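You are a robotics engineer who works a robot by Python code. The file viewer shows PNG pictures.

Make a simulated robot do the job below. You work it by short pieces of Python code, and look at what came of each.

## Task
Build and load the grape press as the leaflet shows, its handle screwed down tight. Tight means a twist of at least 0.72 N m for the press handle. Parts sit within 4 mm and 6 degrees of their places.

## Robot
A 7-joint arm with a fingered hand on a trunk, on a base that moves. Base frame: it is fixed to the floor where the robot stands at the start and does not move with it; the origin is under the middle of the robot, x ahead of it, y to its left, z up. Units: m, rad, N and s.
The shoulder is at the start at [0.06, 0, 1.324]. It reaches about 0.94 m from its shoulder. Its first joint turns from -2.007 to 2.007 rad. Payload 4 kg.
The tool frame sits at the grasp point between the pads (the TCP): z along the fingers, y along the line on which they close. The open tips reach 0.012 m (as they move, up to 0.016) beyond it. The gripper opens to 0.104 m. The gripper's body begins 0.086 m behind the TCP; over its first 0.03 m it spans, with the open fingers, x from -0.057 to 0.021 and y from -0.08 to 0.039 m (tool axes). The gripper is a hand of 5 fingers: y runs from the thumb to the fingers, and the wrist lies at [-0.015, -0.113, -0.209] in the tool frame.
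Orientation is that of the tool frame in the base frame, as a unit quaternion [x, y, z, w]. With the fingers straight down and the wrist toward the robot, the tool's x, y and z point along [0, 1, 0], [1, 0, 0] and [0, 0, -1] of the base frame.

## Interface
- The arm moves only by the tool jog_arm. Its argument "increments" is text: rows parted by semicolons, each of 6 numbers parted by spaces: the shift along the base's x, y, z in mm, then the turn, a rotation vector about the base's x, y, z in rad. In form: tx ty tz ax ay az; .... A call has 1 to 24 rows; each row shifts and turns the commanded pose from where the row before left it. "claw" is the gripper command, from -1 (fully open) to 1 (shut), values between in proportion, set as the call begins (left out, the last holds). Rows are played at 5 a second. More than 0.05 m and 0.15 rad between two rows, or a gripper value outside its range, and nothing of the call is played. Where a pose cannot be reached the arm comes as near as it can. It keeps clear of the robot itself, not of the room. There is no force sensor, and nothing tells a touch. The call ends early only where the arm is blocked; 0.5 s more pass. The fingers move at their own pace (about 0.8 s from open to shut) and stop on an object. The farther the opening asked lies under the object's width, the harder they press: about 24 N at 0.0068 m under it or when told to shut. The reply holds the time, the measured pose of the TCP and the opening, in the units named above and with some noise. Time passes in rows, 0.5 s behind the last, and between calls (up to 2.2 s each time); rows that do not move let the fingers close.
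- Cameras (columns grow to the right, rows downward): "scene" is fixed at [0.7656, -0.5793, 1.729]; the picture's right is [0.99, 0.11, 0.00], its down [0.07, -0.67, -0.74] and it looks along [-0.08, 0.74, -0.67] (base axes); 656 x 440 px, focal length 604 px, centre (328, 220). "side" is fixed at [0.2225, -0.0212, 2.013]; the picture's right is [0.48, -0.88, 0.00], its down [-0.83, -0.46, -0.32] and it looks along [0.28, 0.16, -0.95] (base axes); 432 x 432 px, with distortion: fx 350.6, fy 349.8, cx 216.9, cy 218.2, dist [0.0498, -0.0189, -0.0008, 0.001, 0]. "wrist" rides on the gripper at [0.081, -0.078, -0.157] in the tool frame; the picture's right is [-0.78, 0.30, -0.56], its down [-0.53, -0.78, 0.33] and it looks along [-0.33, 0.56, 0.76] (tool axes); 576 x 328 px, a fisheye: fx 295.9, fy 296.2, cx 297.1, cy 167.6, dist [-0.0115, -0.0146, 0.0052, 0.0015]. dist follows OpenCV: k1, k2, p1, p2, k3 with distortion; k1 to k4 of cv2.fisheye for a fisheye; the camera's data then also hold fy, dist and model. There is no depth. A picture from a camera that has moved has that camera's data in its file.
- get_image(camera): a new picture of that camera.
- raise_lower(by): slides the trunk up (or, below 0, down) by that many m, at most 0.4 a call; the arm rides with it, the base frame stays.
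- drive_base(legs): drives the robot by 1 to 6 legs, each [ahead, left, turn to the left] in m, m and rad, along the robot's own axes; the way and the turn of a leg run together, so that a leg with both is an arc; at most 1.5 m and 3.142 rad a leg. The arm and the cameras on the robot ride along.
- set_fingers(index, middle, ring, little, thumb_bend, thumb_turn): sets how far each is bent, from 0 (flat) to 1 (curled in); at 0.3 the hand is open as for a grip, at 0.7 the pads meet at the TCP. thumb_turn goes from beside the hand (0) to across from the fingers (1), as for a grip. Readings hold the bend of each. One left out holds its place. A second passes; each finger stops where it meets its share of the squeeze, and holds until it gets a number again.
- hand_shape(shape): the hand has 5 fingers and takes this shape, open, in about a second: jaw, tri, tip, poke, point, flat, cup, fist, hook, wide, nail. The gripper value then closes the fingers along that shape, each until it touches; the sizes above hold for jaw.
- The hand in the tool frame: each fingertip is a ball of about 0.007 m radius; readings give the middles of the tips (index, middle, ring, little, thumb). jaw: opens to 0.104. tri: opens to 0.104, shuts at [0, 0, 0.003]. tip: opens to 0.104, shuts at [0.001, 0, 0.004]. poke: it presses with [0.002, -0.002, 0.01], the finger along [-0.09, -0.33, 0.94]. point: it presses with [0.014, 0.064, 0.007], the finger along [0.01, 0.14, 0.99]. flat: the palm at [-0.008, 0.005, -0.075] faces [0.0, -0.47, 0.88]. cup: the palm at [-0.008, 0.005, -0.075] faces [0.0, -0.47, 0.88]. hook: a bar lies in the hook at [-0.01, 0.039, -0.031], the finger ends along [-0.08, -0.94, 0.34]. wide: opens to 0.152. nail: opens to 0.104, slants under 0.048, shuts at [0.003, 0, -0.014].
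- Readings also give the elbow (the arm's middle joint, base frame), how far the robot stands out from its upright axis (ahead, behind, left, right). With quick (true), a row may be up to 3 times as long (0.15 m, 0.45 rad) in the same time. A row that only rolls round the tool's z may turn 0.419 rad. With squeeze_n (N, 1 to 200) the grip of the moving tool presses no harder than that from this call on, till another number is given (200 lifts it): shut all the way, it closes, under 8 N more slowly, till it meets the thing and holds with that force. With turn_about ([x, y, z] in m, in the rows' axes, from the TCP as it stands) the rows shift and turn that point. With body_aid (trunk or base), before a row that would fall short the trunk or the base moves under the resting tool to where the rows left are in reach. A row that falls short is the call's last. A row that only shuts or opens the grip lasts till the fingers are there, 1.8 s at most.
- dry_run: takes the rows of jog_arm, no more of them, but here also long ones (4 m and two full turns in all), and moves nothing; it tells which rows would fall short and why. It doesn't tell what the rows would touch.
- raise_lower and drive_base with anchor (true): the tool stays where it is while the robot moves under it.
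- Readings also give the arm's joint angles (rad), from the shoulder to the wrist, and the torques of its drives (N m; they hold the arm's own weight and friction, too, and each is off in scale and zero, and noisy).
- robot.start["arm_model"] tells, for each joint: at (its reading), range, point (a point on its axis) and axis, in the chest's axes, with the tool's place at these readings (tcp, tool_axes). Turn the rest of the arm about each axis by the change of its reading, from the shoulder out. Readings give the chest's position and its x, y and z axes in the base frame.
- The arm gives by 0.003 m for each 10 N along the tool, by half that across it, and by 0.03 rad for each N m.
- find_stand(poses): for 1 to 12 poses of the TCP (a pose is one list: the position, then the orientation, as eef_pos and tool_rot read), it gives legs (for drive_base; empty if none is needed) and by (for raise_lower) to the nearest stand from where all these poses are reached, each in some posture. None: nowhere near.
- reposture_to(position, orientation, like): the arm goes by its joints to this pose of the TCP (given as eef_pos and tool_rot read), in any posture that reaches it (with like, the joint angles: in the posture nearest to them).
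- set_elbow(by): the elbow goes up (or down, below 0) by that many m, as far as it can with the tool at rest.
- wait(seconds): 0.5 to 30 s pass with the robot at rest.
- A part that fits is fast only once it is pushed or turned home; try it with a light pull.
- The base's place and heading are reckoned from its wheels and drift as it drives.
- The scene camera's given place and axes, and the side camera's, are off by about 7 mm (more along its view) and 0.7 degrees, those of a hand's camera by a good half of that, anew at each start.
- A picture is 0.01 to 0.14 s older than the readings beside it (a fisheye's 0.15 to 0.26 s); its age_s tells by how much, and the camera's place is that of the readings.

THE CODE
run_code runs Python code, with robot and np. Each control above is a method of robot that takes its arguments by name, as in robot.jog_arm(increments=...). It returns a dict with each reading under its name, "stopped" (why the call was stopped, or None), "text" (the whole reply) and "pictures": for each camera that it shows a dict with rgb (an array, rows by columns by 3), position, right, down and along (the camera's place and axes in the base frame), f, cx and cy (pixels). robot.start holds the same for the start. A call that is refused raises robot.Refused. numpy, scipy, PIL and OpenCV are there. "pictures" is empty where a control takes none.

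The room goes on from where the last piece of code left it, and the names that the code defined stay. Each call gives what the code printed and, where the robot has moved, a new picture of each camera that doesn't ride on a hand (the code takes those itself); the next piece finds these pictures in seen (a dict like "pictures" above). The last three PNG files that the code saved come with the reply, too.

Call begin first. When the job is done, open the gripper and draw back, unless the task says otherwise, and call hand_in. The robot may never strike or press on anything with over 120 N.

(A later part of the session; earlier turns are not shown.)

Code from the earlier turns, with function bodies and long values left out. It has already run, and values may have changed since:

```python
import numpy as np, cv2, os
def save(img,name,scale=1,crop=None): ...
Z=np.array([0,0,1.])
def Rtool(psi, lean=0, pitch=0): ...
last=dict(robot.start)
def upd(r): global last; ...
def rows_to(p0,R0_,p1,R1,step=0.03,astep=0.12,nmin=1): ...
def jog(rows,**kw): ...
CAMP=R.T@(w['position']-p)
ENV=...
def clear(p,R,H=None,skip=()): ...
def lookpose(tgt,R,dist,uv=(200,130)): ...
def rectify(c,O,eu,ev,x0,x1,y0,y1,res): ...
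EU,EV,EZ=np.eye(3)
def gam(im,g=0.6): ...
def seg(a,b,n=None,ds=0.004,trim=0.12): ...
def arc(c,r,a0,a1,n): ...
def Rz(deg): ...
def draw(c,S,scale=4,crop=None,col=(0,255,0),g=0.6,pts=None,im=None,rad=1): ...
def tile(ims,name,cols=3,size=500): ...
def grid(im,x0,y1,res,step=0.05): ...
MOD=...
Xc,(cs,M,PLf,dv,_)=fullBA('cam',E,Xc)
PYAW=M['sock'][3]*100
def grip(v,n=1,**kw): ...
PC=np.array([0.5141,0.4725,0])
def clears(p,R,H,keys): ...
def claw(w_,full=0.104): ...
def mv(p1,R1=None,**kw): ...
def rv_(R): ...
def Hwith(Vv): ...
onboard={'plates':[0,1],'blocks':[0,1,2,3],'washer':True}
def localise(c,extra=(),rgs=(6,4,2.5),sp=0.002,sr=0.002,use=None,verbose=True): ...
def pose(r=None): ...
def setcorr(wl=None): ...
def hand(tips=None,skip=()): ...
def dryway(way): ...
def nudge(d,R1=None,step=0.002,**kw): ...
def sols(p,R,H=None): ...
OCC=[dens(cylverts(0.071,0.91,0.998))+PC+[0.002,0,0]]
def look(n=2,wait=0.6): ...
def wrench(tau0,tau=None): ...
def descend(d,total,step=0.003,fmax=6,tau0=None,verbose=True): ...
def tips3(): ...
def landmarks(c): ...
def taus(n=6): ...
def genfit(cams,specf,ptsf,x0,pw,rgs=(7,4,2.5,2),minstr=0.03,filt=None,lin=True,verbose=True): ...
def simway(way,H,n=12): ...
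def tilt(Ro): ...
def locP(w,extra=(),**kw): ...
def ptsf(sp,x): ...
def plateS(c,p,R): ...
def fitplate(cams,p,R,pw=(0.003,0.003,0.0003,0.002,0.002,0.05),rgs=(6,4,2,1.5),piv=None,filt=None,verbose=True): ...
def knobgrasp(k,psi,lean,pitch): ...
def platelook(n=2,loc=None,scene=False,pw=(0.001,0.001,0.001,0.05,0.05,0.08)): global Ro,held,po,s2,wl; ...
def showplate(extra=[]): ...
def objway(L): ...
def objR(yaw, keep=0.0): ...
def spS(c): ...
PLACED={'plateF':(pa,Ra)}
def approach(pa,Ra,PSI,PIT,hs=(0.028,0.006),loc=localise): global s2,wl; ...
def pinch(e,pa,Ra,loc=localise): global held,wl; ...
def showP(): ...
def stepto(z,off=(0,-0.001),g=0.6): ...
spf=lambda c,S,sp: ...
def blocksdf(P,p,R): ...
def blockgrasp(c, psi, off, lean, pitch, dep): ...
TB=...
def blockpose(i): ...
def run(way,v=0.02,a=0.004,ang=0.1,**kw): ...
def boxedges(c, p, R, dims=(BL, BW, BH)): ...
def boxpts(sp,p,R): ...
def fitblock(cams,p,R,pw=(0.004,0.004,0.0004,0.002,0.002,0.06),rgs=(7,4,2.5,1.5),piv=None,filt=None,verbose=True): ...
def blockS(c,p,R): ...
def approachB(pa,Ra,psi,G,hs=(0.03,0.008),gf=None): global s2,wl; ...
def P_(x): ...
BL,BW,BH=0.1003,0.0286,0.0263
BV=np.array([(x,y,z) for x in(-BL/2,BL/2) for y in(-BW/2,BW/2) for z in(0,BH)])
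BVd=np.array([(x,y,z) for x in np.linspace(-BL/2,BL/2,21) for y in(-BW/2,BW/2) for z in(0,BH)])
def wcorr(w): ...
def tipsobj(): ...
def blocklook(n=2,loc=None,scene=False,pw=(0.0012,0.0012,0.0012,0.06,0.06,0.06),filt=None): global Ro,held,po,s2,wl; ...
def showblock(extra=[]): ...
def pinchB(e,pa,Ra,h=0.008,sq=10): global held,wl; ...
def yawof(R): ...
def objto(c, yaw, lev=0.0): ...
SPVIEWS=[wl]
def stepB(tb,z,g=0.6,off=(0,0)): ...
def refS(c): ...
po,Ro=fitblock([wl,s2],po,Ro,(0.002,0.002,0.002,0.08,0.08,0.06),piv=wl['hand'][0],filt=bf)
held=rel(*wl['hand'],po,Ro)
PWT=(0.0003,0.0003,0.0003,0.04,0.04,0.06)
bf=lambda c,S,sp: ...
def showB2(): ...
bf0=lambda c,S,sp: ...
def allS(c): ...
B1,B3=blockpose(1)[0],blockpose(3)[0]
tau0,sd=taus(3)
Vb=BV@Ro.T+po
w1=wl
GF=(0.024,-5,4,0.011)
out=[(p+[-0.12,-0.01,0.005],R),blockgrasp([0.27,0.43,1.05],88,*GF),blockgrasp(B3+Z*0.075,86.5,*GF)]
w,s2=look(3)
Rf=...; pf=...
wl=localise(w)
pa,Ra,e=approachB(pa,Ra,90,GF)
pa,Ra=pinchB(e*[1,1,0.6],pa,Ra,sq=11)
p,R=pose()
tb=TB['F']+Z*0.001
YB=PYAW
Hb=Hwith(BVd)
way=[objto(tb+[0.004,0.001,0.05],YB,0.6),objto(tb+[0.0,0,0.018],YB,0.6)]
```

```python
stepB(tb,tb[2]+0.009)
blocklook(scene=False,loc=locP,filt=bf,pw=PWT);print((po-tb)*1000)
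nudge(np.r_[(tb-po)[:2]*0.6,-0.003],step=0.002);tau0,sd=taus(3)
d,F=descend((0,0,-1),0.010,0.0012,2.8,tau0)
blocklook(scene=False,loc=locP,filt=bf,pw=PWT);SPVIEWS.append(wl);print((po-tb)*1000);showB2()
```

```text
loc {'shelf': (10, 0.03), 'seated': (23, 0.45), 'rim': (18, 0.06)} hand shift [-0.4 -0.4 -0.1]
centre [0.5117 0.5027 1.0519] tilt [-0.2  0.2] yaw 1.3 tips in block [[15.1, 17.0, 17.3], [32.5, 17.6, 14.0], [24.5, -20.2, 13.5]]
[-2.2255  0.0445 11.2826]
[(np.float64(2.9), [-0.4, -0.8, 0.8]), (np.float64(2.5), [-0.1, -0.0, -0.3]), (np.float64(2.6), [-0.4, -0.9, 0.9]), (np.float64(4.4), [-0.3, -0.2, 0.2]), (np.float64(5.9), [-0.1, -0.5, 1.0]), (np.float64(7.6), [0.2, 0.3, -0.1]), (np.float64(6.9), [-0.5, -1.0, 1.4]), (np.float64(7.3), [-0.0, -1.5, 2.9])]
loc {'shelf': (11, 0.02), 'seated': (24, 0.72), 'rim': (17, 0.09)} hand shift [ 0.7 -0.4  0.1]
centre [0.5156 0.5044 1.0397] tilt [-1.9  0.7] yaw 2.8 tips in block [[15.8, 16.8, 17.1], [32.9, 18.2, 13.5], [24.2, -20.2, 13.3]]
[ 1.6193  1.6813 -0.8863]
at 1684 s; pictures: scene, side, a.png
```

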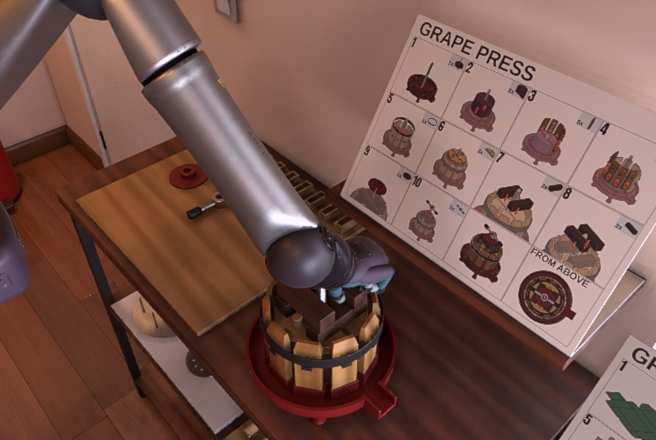

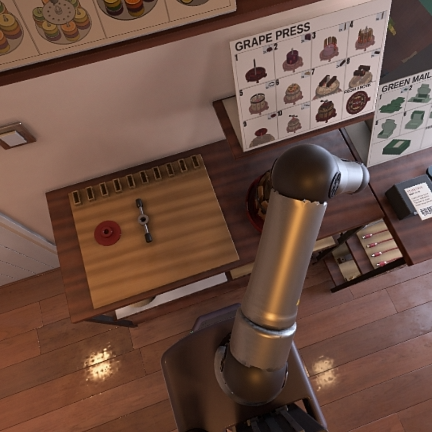

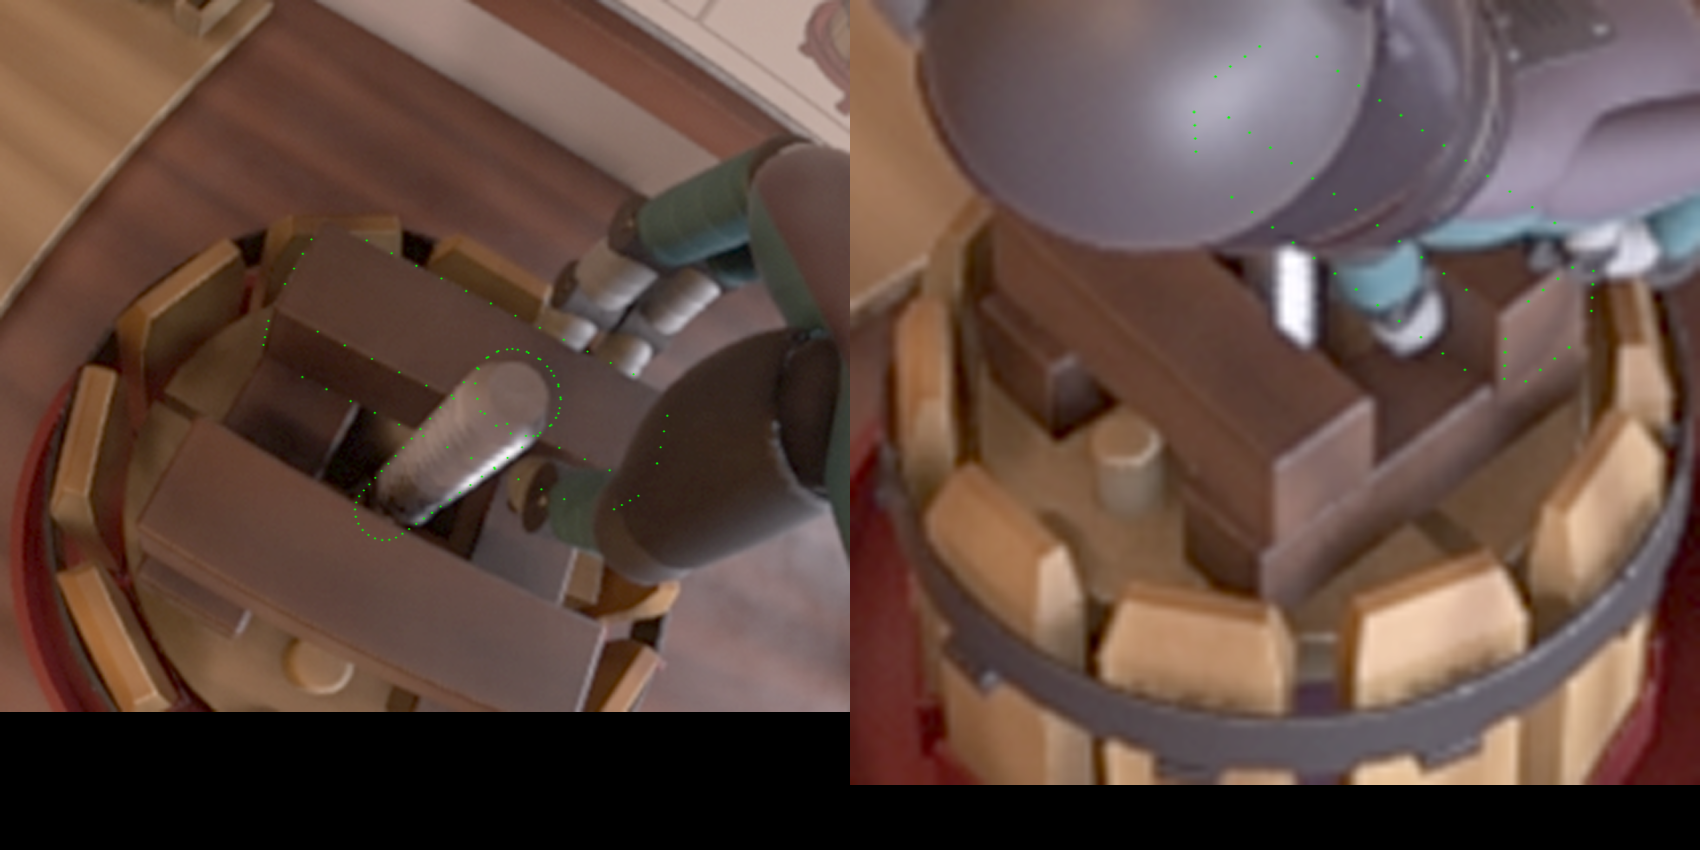

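```python
nudge([0,0,0.005],step=0.002);blocklook(scene=False,loc=locP,filt=bf,pw=PWT);print((po-tb)*1000)
p,R=pose();ph,Rh=objto(np.r_[po[:2]+0.7*(tb-po)[:2],po[2]],yawof(Ro)+0.8*(YB-yawof(Ro)));jog(rows_to(p,R,ph,Rh,0.001,0.015))
blocklook(scene=False,loc=locP,filt=bf,pw=PWT);print((po-tb)*1000)
tau0,sd=taus(2);d,F=descend((0,0,-1),0.008,0.0012,2.8,tau0)
blocklook(scene=False,loc=locP,filt=bf,pw=PWT);print((po-tb)*1000);showB2()
```

```text
loc {'shelf': (11, 0.03), 'seated': (27, 0.55), 'rim': (17, 0.08)} hand shift [ 0.2 -0.3  1. ]
centre [0.5138 0.5052 1.0447] tilt [-0.4  0.5] yaw 2.1 tips in block [[15.8, 16.7, 16.8], [33.0, 18.4, 13.7], [23.7, -19.4, 13.7]]
[-0.1595  2.5312  4.0616]
loc {'shelf': (11, 0.06), 'seated': (27, 0.46), 'rim': (18, 0.07)} hand shift [ 0.9 -0.2  0.6]
centre [0.5138 0.5027 1.0455] tilt [-0.8  0.3] yaw 0.6 tips in block [[15.8, 16.6, 16.8], [33.0, 18.4, 13.5], [23.9, -19.4, 13.7]]
[-0.0985 -0.0334  4.8921]
[(np.float64(0.7), [-0.1, -0.2, 0.6]), (np.float64(2.7), [-0.5, -0.7, 0.6]), (np.float64(4.2), [-0.0, -0.1, 0.0]), (np.float64(4.9), [-0.2, 0.1, -0.3]), (np.float64(5.2), [0.6, 0.5, 1.7]), (np.float64(6.2), [1.4, -0.5, 4.6])]
loc {'shelf': (11, 0.04), 'seated': (22, 0.27), 'rim': (18, 0.08)} hand shift [0.7 0.5 1.1]
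centre [0.5137 0.5033 1.039 ] tilt [-2.7  1.3] yaw -1.1 tips in block [[15.1, 17.3, 16.9], [32.8, 18.4, 14.2], [24.8, -20.4, 13.3]]
[-0.2599  0.6385 -1.607 ]
at 1694 s; pictures: scene, side, a.png
```

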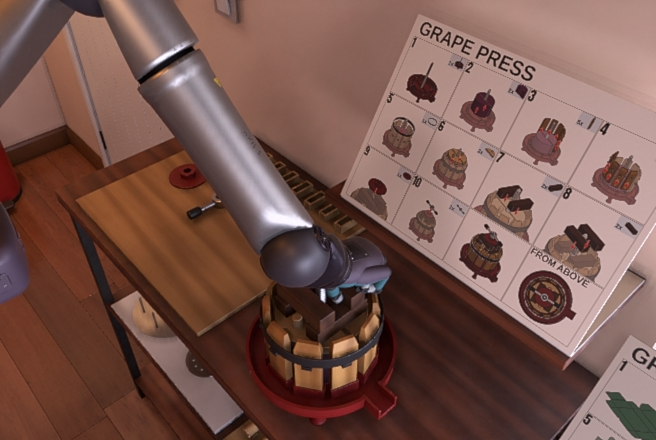

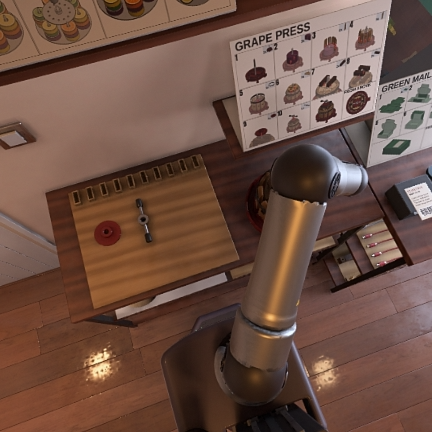

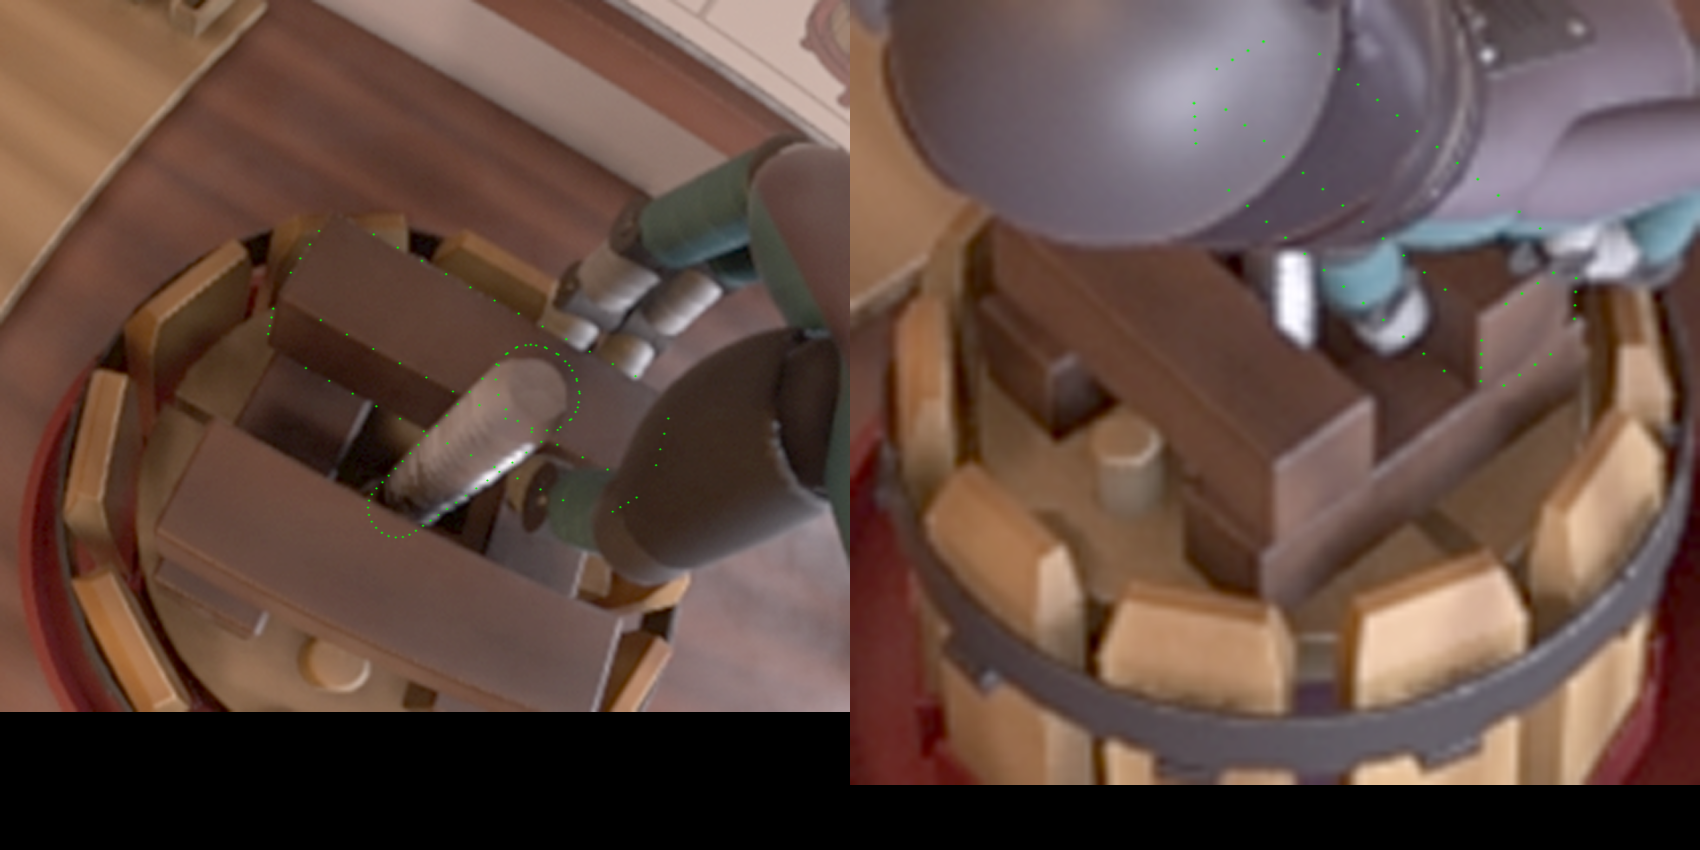

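```python
nudge([0,0,0.0010]);grip(1,2,squeeze_n=3);grip(claw(BW+0.005),3,squeeze_n=6);print(tips3(),wrench(tau0).round(1))
p,R=pose();run([(p+[0.001,0,0.010],R),(p+[0.004,0,0.035],R),(p+[0.008,0,0.09],R)],0.005,0.001)
PLACED['blockF']=(tb.copy(),Rz(0));OCC.append(BV@Rz(0).T+tb)
SV2=[]
def shotP():
    global wl,s2
    w,s2=look(3);wl=locP(w);setcorr(wl);SV2.append(wl)
shotP()
Rl=Rtool(120,0,-15);pl=np.r_[PC[:2]+[0,-0.005],1.325]-Rl@CAMP;print(pl,clear(pl,Rl,hand()))
way=[(pl,Rl)];print(dryway(way));simway(way,hand())
```

```text
(0.0334, [[8.1, 24.3, 3.6], [-8.7, 24.2, 4.5], [-0.3, -25.3, 2.8]]) [0.  0.2 0.2]
q [ 0.52  0.78 -0.52  1.64 -1.73 -0.97  1.35]
loc {'shelf': (12, 0.1), 'seated': (31, 0.33), 'rim': (23, 0.11)} hand shift [-0.3  0.2  1. ]
[0.5665 0.5389 1.1515] (np.float64(0.03752900464875029), 'leaflet')
(True, 'every row is in reach\n')
[ 0.24  1.11 -1.02  1.2  -1.83 -1.37  1.32] 0.03 spindle
at 1702 s; pictures: scene, side
```

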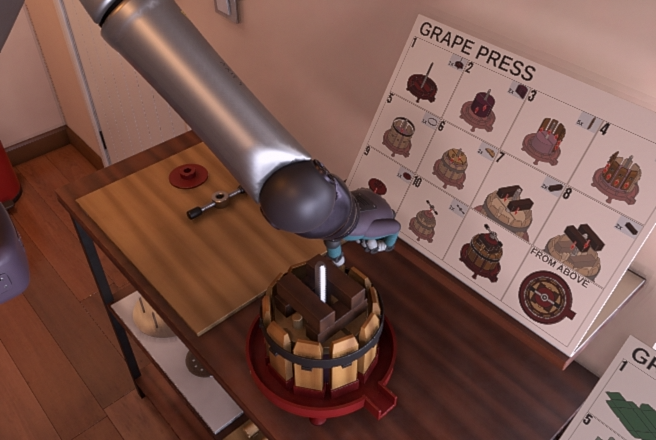

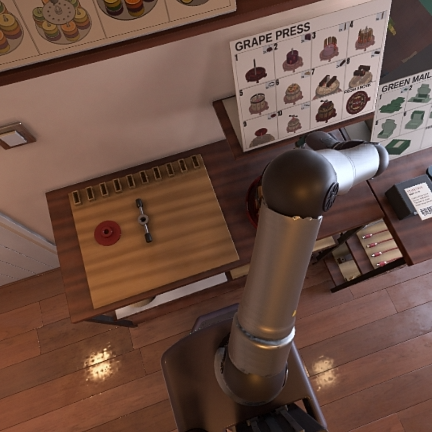

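```python
Rl=Rtool(120,0,-18);pl=np.r_[PC[:2]+[0,-0.015],1.325]-Rl@CAMP
run([(pl,Rl)],0.012,0.003);shotP()
ctr=np.r_[PC[:2],1.05]
Rl=Rtool(100,0,10);pl=lookpose(ctr,Rl,0.27,(200,150));print(pl,clear(pl,Rl,hand()))
pl[2]=max(pl[2],1.15)
mv(pl,Rl,margin=0.02);shotP()
Rl=Rtool(60,10,15);pl=lookpose(ctr,Rl,0.30,(220,130));print(pl,clear(pl,Rl,hand()))
pl[2]=max(pl[2],1.15)
mv(pl,Rl,margin=0.02);shotP();print(np.round(last['joint angles'],2))
tile([draw(c,allS(c),4) for c in SV2]+[draw(s2,allS(s2),8,(255,250,385,370))],'a.png',3,620)
```

```text
q [ 0.39  0.95 -0.66  1.23 -2.2  -1.18  1.41]
loc {'shelf': (12, 0.13), 'seated': (44, 0.44), 'rim': (22, 0.15)} hand shift [ 0.9 -0.7  0.4]
[0.5954 0.4241 1.1194] (np.float64(0.04939756625931552), 'blocks')
loc {'shelf': (17, 0.06), 'seated': (70, 0.72), 'rim': (24, 0.14)} hand shift [-0.4 -0.6 -0.7]
[0.5059 0.3534 1.1257] (np.float64(0.07101016364511423), 'blocks')
loc {'shelf': (30, 0.09), 'seated': (82, 0.65), 'rim': (27, 0.18)} hand shift [ 0.   0.5 -0.2]
[ 0.39  0.41 -0.56  2.45 -0.54 -0.69  0.23]
at 1710 s; pictures: scene, side, a.png
```

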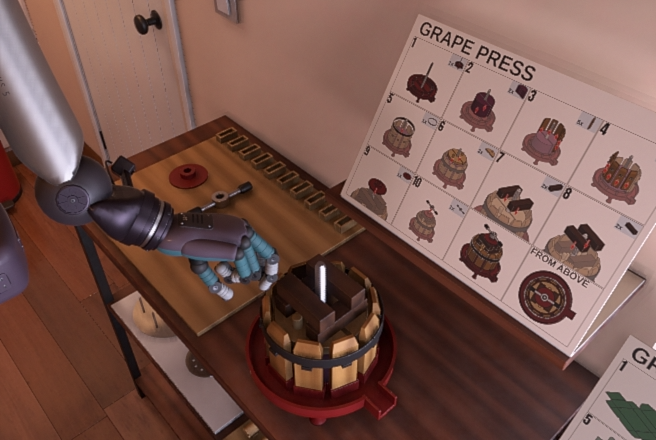

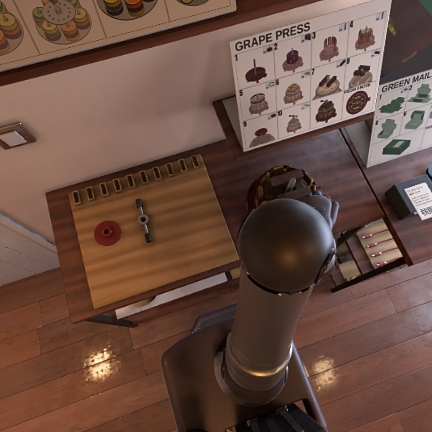

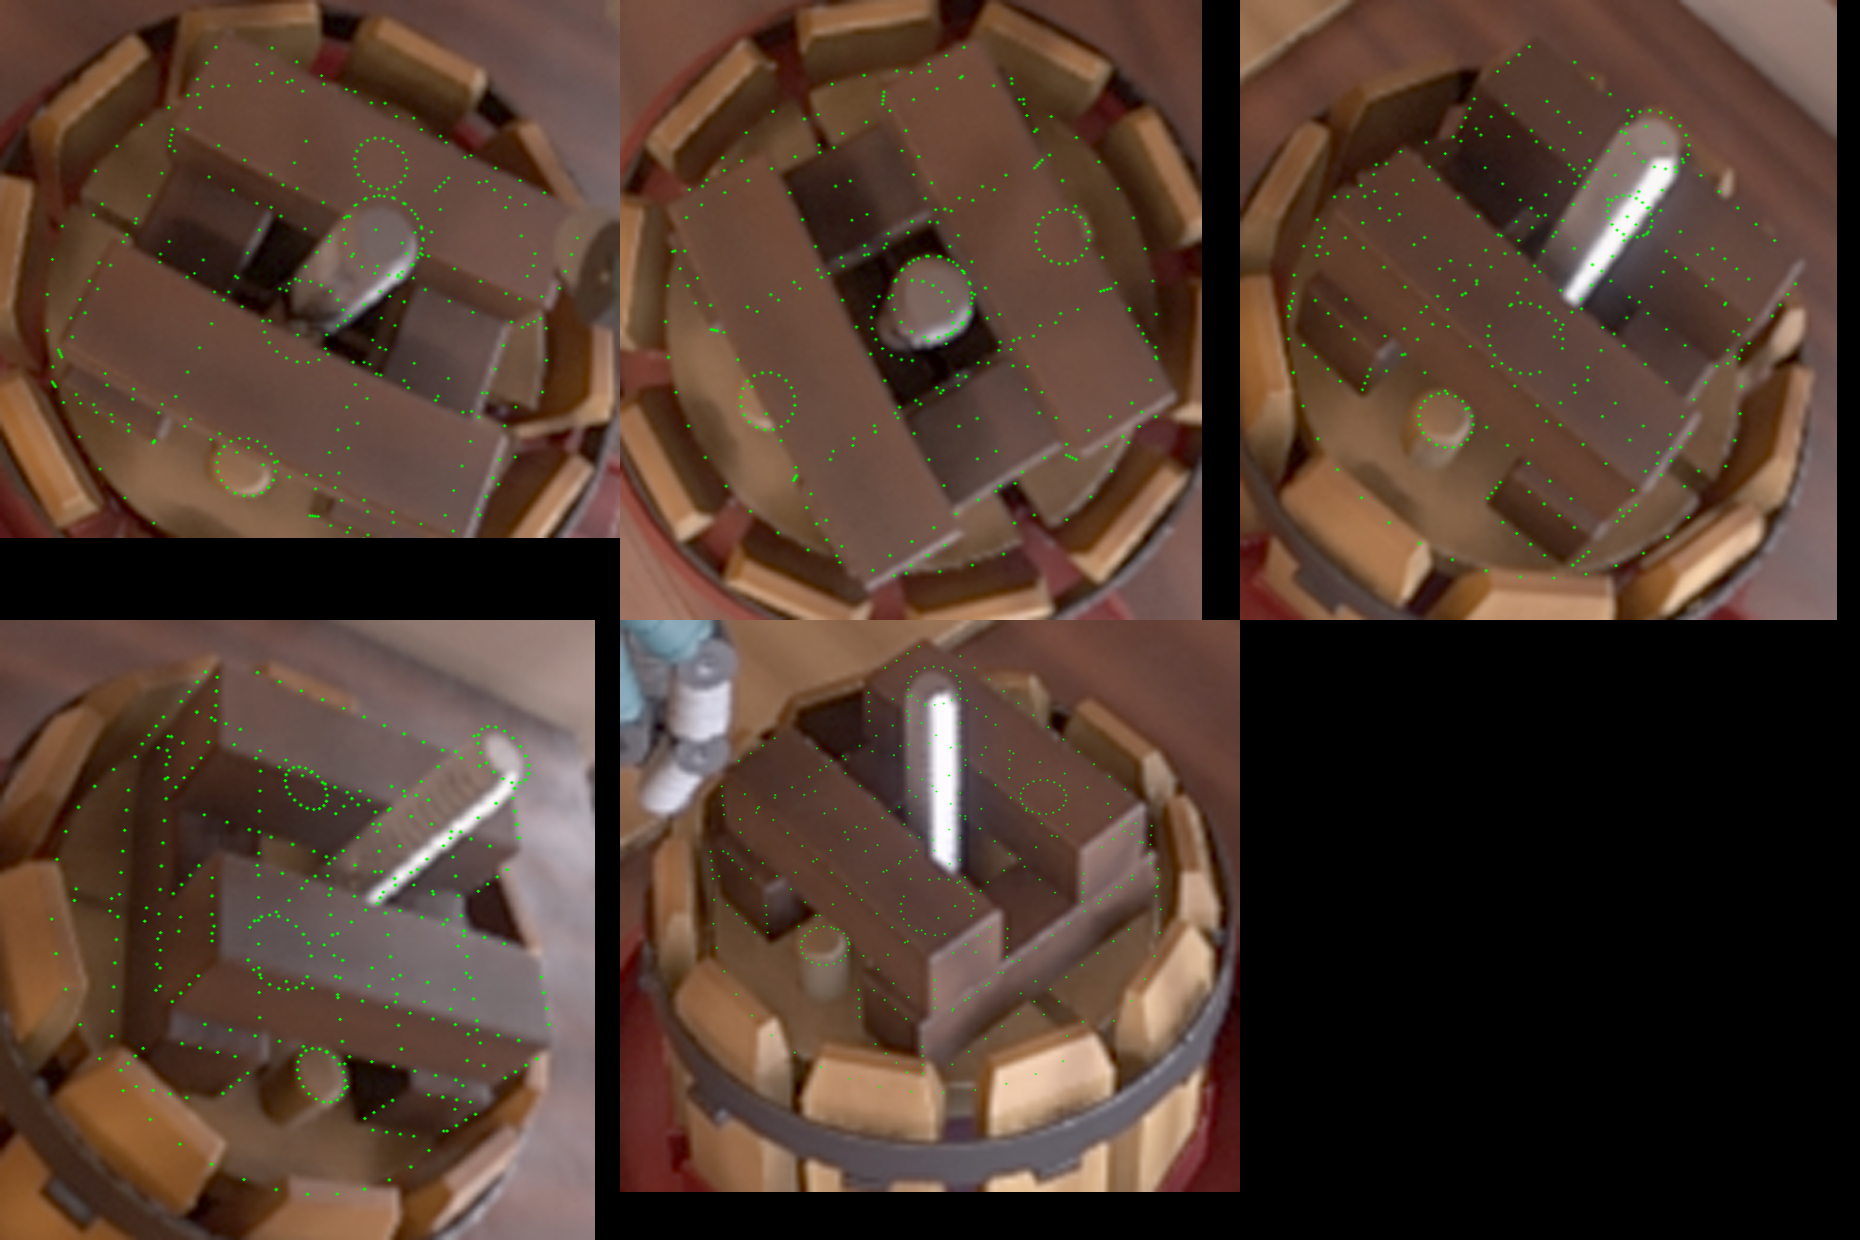

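```python
def vis(c,P,sdfs,eps=-0.0003,t0=0.003):
    d=c['position']-P;d/=np.linalg.norm(d,axis=1)[:,None];o=np.zeros(len(P),bool)
    for t in np.arange(t0,0.12,0.002):
        for f in sdfs: o|=f(P+d*t)<eps
    return ~o
def fitstack(cams,keys=('L','R','N','F')):
    for k in keys:
        others=[(lambda P,v=v:blocksdf(P,*v)-0.001) for j,v in PLACED.items() if j.startswith('block') and j!='block'+k]
        f=lambda c,S,sp:vis(c,S[:,:3],others+[ENV['spindle'],ENV['staves'],ENV['knobs']]+([ENV['washer']] if 'washer' in ENV else []),0.0003)
        pf,Rf=fitblock(cams,*PLACED['block'+k],pw=(0.003,0.003,0.002,0.003,0.003,0.05),filt=f,rgs=(4,2.5,1.5),verbose=False)
        print(k,'off mm',((pf-TB[k])*1000).round(1),'yaw err',((yawof(Rf)-PYAW+45)%90-45).round(1));PLACED['block'+k]=(pf,Rz(yawof(Rf)))
fitstack(SV2+[s2])
im=grid(gam(rectify(SV2[1],np.r_[PC[:2],1.0675],EU,EV,-0.08,0.08,-0.08,0.08,0.0002)),-0.08,0.08,0.0002,0.01)
# spindle: side-on rectified close views
def spview(c):
    d=c['position']-PC;d[2]=0;d/=np.linalg.norm(d);t=np.cross(Z,d)
    return grid(gam(rectify(c,np.r_[PC[:2],0]+d*0.0075,t,Z,-0.015,0.015,1.04,1.12,0.0001),0.9),-0.015,1.12,0.0001,0.01)[:799,:299]
cl=sorted(SPVIEWS+SV2,key=lambda c:np.linalg.norm(c['position']-np.r_[PC[:2],1.1]))
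ims=[spview(c) for c in (cl[0],cl[1],cl[2],SV2[3])]
save(np.hstack([im[:799,:799]]+ims),'a.png')
```

```text
L off mm [0.5 0.2 0.7] yaw err -3.2
R off mm [0.4 0.3 1.5] yaw err 0.7
N off mm [ 0.  -0.7  4.3] yaw err -0.7
F off mm [-0.7 -1.   2. ] yaw err 0.6
at 1710 s; pictures: a.png
```

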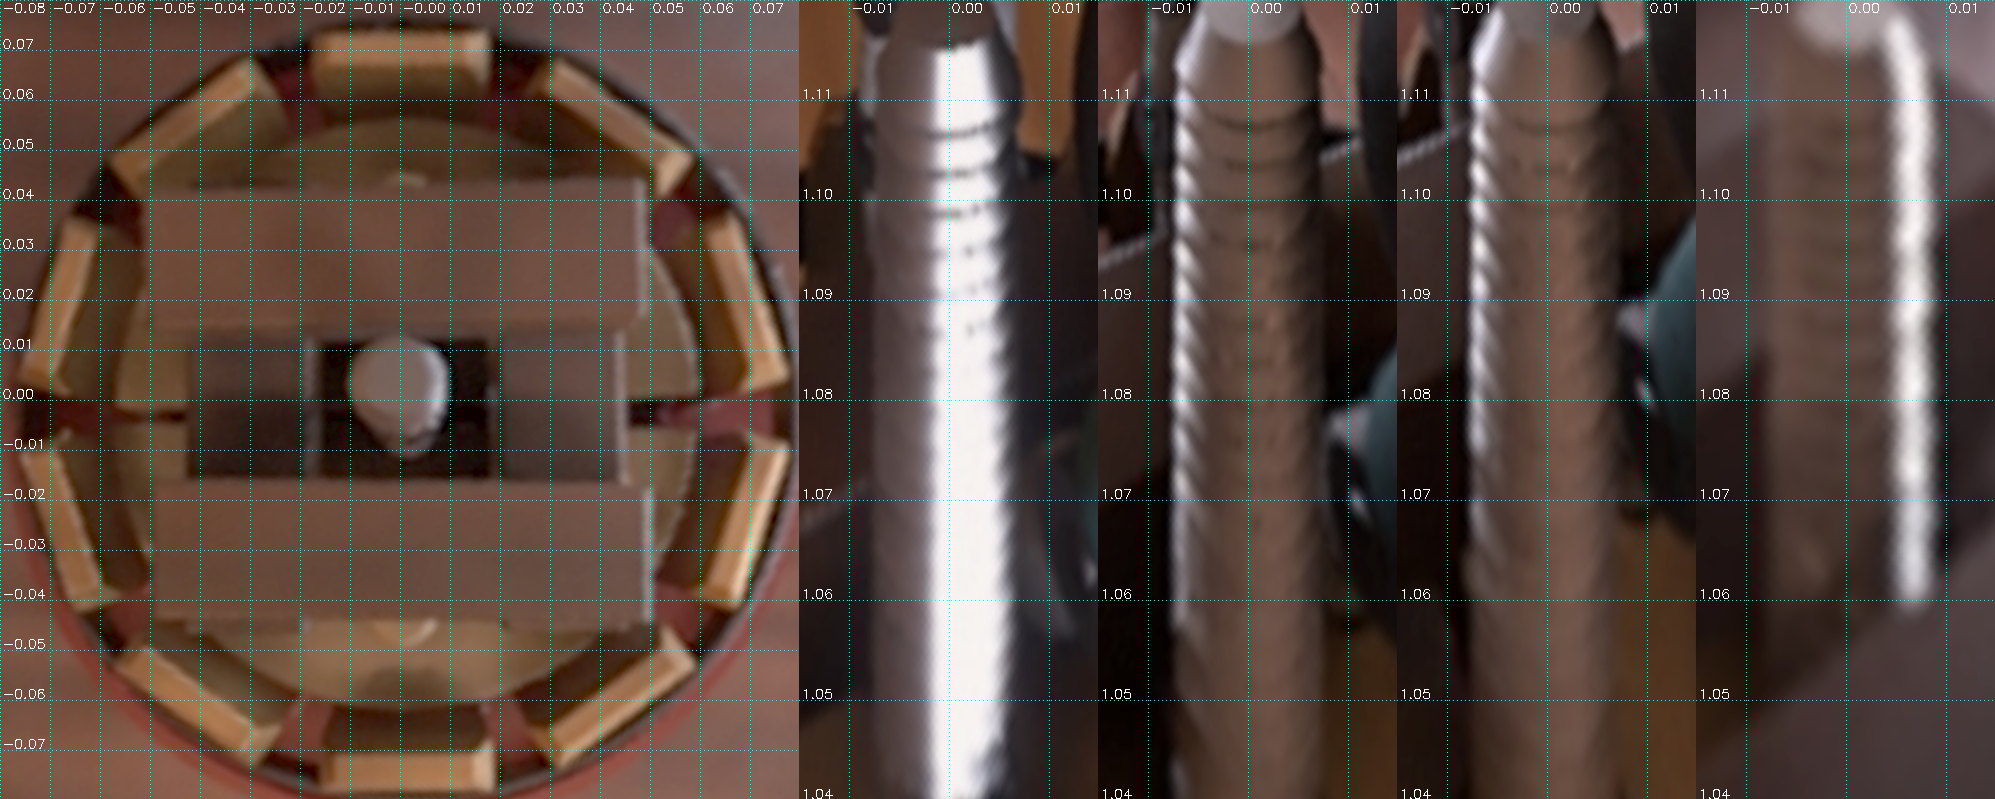

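```python
for k in ('N','F'): PLACED['block'+k]=(np.r_[PLACED['block'+k][0][:2],1.042],PLACED['block'+k][1])
PLACED['blockL']=(PLACED['blockL'][0],Rz(88.5))
def rgrasp(c,psi,lean=0,pitch=0,yo=0.0005):
    R=Rtool(psi,lean,pitch);return np.array(c,float)-R@[0.0001,yo,0.004],R
W0=np.array([-0.0688,0.5779,0.870]);H0=np.array([0.056,0.578,0.870])
for psi in (90,110,130,150):
    print(psi,[(round(float(c),2),q.round(1).tolist()) for c,q in sols(*rgrasp(W0+Z*0.015,psi))[:2]],[(round(float(c),2),q.round(1).tolist()) for c,q in sols(*rgrasp(np.r_[PC[:2],1.13],psi))[:2]])
p,R=pose();out=[rgrasp([0.38,0.40,1.14],75,5,12),rgrasp([0.25,0.48,1.05],110,0,8),rgrasp(H0+[0.01,0,0.10],140,0,5)]
print(dryway(out));simway(out,hand());run(out);setcorr()
grip(claw(0.05),2,squeeze_n=8)
WV=[]
def shotB():
    global wl,s2
    w,s2=look(3);wl=localise(w);setcorr(wl);WV.append(wl)
shotB()
run([rgrasp(W0+[0.03,0,0.10],140,0,0)]);shotB()
tile([gam(c['rgb']) for c in WV],'a.png',2,900)
```

```text
90 [(0.36, [-0.5, 1.3, 0.1, 1.4, 1.2, -0.4, -0.7]), (0.45, [-0.8, 1.3, -0.2, 1.4, 1.2, -0.2, -0.5])] [(0.33, [0.1, 0.9, -1.0, 1.8, -1.5, -1.1, 1.2]), (0.33, [0.4, 0.7, -0.6, 1.8, -1.7, -0.8, 1.2])]
110 [(0.16, [-0.7, 1.3, -0.2, 1.5, -0.1, -0.2, 0.5]), (0.24, [-0.4, 1.3, 0.1, 1.5, 0.5, -0.3, -0.5])] [(0.34, [0.2, 1.0, -1.0, 1.7, -1.6, -1.3, 1.0]), (0.37, [0.4, 0.8, -0.6, 1.7, -1.8, -1.0, 1.0])]
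130 [(0.12, [-0.6, 1.3, -0.2, 1.4, -0.8, -0.4, 0.8]), (0.23, [-0.4, 1.3, 0.1, 1.4, -0.4, -0.2, 0.1])] [(0.4, [0.5, 0.8, -0.6, 1.6, -1.9, -1.3, 0.9]), (0.44, [0.2, 1.0, -1.0, 1.6, -1.7, -1.5, 0.8])]
150 [(0.25, [-0.5, 1.3, -0.2, 1.4, -1.3, -0.6, 0.9]), (0.36, [-0.8, 1.4, -0.6, 1.4, -1.1, -0.8, 1.1])] [(0.49, [0.5, 0.9, -0.6, 1.4, -2.1, -1.4, 0.7]), (0.65, [0.7, 0.9, -0.2, 1.4, -2.3, -1.3, 0.8])]
(True, 'every row is in reach\n')
[-0.02  0.38 -0.65  2.52 -0.57 -0.65  0.37] 0.069 body
[-0.01  0.75 -0.36  2.24 -0.87 -0.82  0.42] 0.074 body
[-0.16  1.06 -0.08  1.7  -1.21 -0.57  0.59] 0.051 low
q [-0.04  1.06  0.06  1.71 -1.25 -0.48  0.53]
Traceback (most recent call last):
  File "code276", line 15, in <module>
    shotB()
    ~~~~~^^
  File "code276", line 14, in shotB
    w,s2=look(3);wl=localise(w);setcorr(wl);WV.append(wl)
                    ~~~~~~~~^^^
  File "code43", line 40, in localise
    P=np.vstack([e[0] for e in E]);q=np.vstack([e[1] for e in E]);n=np.vstack([e[2] for e in E])
ValueError: need at least one array to concatenate
at 1719 s; pictures: scene, side
```

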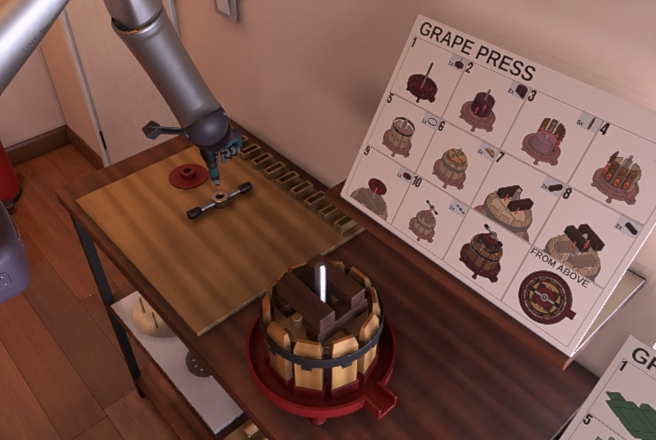

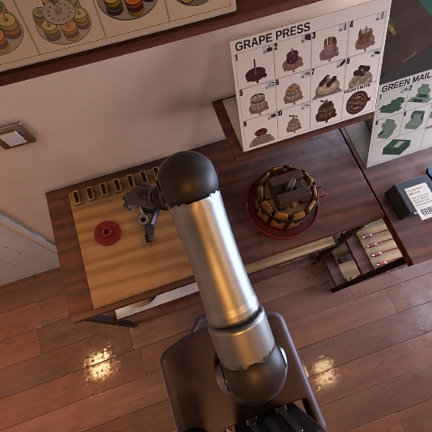

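```python
print(M['board'],M['washer'])
_lm0=landmarks
def landmarks(c):
    L=[l for l in _lm0(c) if l[2]!='sock']
    L.append((MOD['board'][1](M['board']),'edge','board'))
    if onboard.get('washer'): L.append((arc(M['washer'][:3],M['washer'][3],0,345,24),'edge','washer'))
    return L
shotB()
run([rgrasp(H0+[0.0,0,0.05],140,0,0)],0.012,0.003);shotB()
run([rgrasp(H0+[-0.03,0,0.07],165,0,-10),rgrasp(W0+[0.0,0,0.07],165,0,-10)],0.012,0.003);shotB()
run([rgrasp(W0+[0.0,0,0.055],145,0,0)],0.012,0.003);shotB()
tile([gam(c['rgb'][:,60:420]) for c in WV],'a.png',2,900)
```

```text
[0.0779 0.5542 0.0018 0.8699 0.4898 0.4098] [-0.0688  0.5779  0.8756  0.0448]
loc {'board': 12, 'washer': 24} med 0.31 hand shift [-1.9  1.4 -1.6] [-0.01 -0.03 -0.01]
q [-0.09  1.17  0.06  1.61 -1.26 -0.4   0.57]
loc {'board': 12, 'washer': 24} med 0.28 hand shift [-1.3  1.  -1.7] [-0.02 -0.05 -0.  ]
q [-0.52  1.21 -0.21  1.29 -2.02 -0.61  1.37]
loc {'board': 17, 'washer': 22} med 0.22 hand shift [ 1.1 -0.3  0.2] [-0.06 -0.05  0.  ]
q [-0.27  1.21  0.17  1.46 -1.39 -0.22  0.77]
loc {'board': 12, 'washer': 20} med 0.25 hand shift [ 0.5  1.7 -0.8] [-0.02 -0.01 -0.05]
at 1729 s; pictures: scene, side, a.png
```

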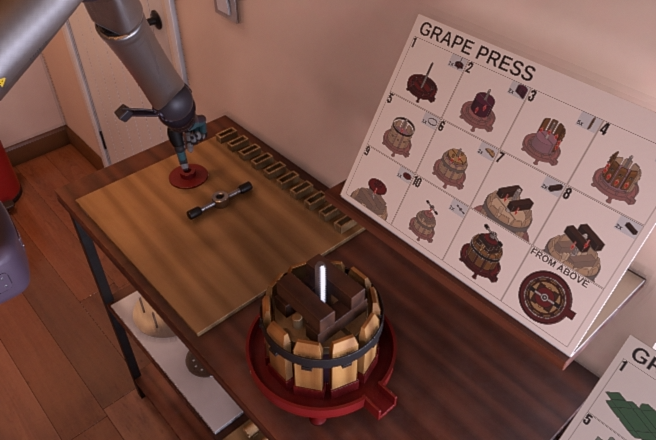

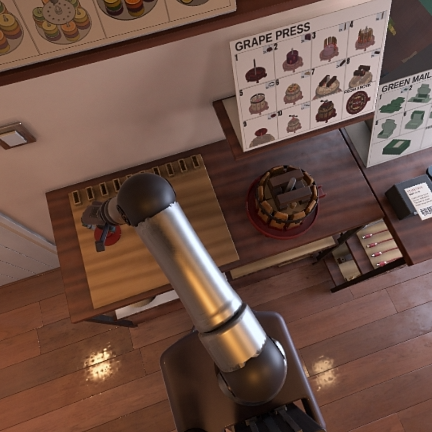

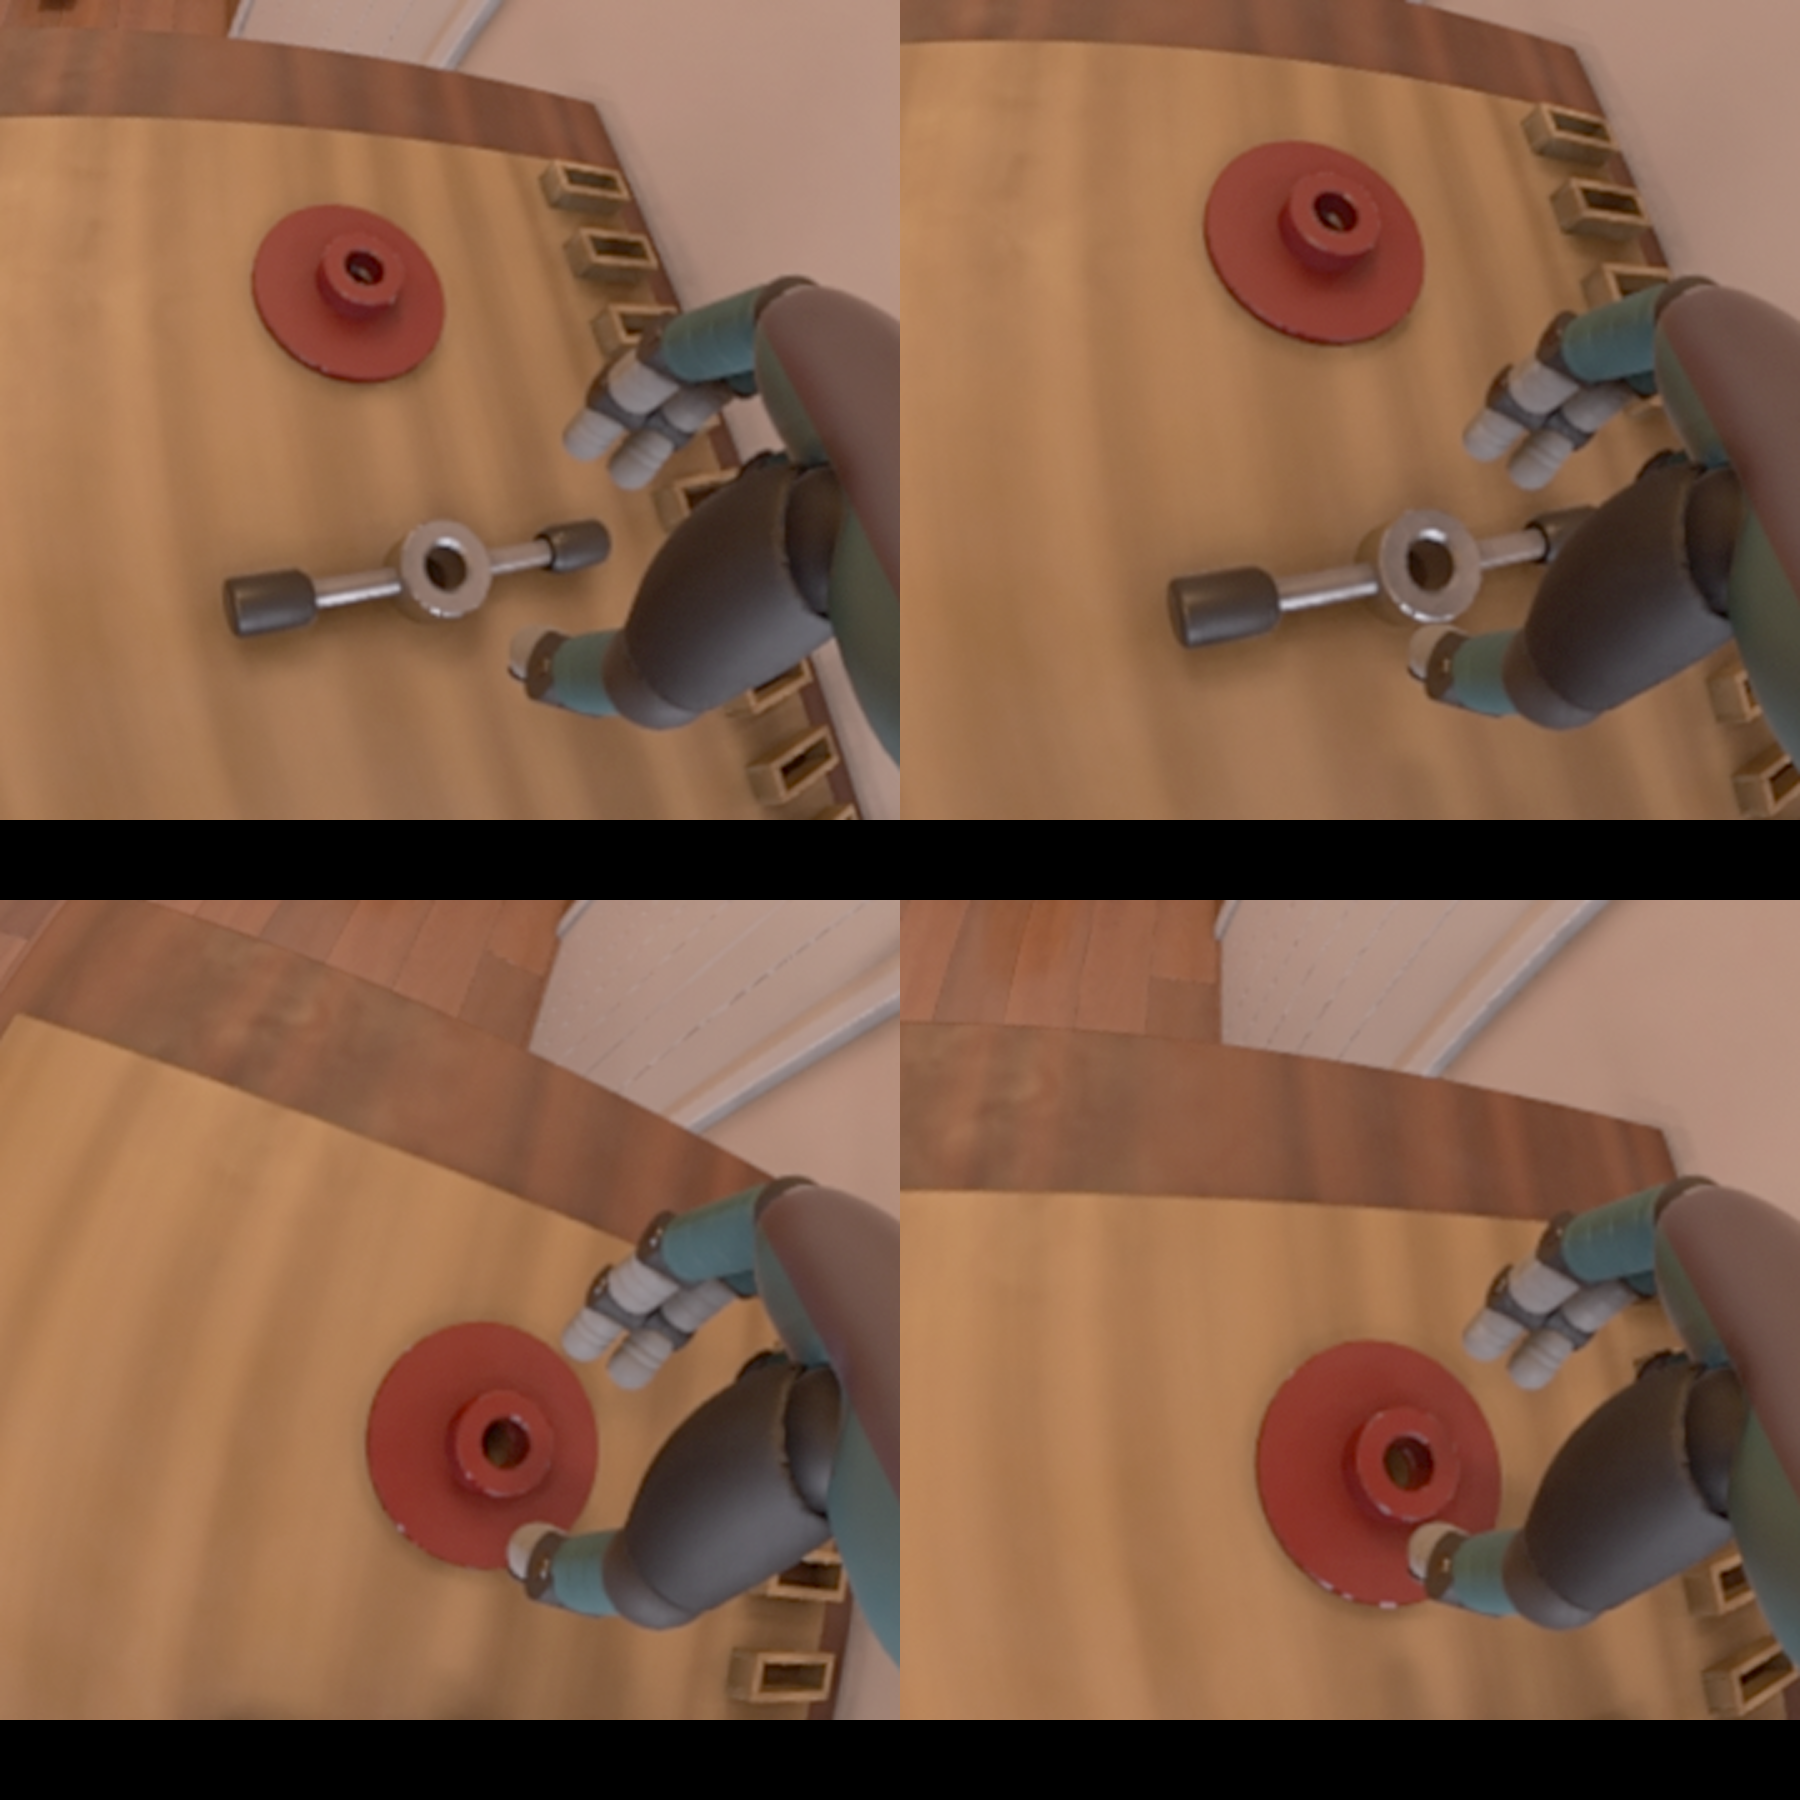

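```python
def circ(p,R,r,h,n=24):
    S=arc(np.array([0,0,h]),r,0,360-360/n,n);return np.c_[S[:,:3]@R.T+p,S[:,3:]@R.T]
def sil_circ(c,p,R,r,h0,h1,n=28):
    # outline of a short cylinder: top rim where it faces away, bottom rim where it faces the camera
    a=np.linspace(0,2*np.pi,n,endpoint=False);cp=R.T@(c['position']-p);f=(cp[0]*np.cos(a)+cp[1]*np.sin(a)-r)>0
    P=np.c_[r*np.cos(a),r*np.sin(a),np.where(f,h0,h1)];return np.c_[P@R.T+p,np.c_[-np.sin(a),np.cos(a),0*a]@R.T]
def washerS(c,p,R,d):
    Rd,hd,Rb,hb,rh=d;return np.vstack([sil_circ(c,p,R,Rd,0.0005,hd,36),circ(p,R,Rb,hb,24),circ(p,R,rh,hb,16)])
def gfit(cams,Sf,x0,pw,**kw):
    CI={id(c):c for c in cams}
    return genfit(cams,lambda c,x:np.array([(id(c),j) for j in range(len(Sf(c,x)))],dtype=object),lambda sp,x:Sf(CI[sp[0,0]],x)[sp[:,1].astype(int)],x0,pw,**kw)
I3=np.eye(3)
x=gfit(WV,lambda c,x:washerS(c,np.r_[x[:2],0.870],I3,x[2:]),[-0.0688,0.5779,0.0448,0.005,0.0175,0.023,0.008],[0.002,0.002,0.002,0.002,0.002,0.003,0.002],rgs=(4,3,2,1.5),minstr=0.02);print(x.round(4));WD=x[2:];W0=np.r_[x[:2],0.87]
def cylsil(c,a,b,r,n):
    u=(b-a)/np.linalg.norm(b-a);d=c['position']-a;d-=u*(d@u);L=np.linalg.norm(d);d/=L;t=np.cross(u,d);s=r/L
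    return np.vstack([seg(a+r*(s*d+k*np.sqrt(1-s*s)*t),b+r*(s*d+k*np.sqrt(1-s*s)*t),n) for k in(-1,1)])
def handleS(c,p,R,d):
    Rh_,hh,rh,za,ra,g0,g1,rg=d;o=[circ(p,R,Rh_,hh,24),circ(p,R,rh,hh,14)];cp=R.T@(c['position']-p)
    for s in(-1,1):
        A=lambda t:p+R@[s*t,0,za]
        o+=[cylsil(c,A(0.024),A(g0-0.004),ra,5),cylsil(c,A(g0+0.002),A(g1-0.002),rg,5)]
        n_=np.array([0,cp[1],cp[2]-za]);n_/=np.linalg.norm(n_);k=1 if s*cp[0]<g1 else -1;t_=np.cross([1,0,0],n_)
        a=np.radians([-35,-15,0,15,35]);P=np.array([s*g1,0,za])+(rg-0.001)*(np.cos(a)[:,None]*n_*k+np.sin(a)[:,None]*t_);T_=-np.sin(a)[:,None]*n_*k+np.cos(a)[:,None]*t_
        o.append(np.c_[P@R.T+p,T_@R.T])
    return np.vstack(o)
x=gfit(WV[:2],lambda c,x:handleS(c,np.r_[x[:2],0.870],Rz(x[2]),x[3:]),[0.056,0.578,90,0.0178,0.025,0.0085,0.013,0.005,0.052,0.079,0.01],[0.003,0.003,5,0.002,0.003,0.002,0.003,0.002,0.002,0.004,0.002],rgs=(6,4,3,2,1.5),minstr=0.02);print(x.round(4));HD=x[3:];H0=np.r_[x[:2],0.87];HY=x[2]
tile([draw(c,washerS(c,W0,I3,WD),8) for c in WV[1:]]+[draw(c,handleS(c,H0,Rz(HY),HD),8) for c in WV[:2]+[s2]],'a.png',3,640)
```

```text
fit [(76, 0.13), (67, 0.22), (71, 0.29), (67, 0.23)]
[-0.069   0.578   0.0447  0.0065  0.0176  0.0206  0.0091]
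fit [(86, 0.18), (74, 0.2)]
[ 0.0566  0.582  89.0671  0.018   0.0189  0.009   0.0092  0.0041  0.052   0.0794  0.0103]
at 1729 s; pictures: a.png
```

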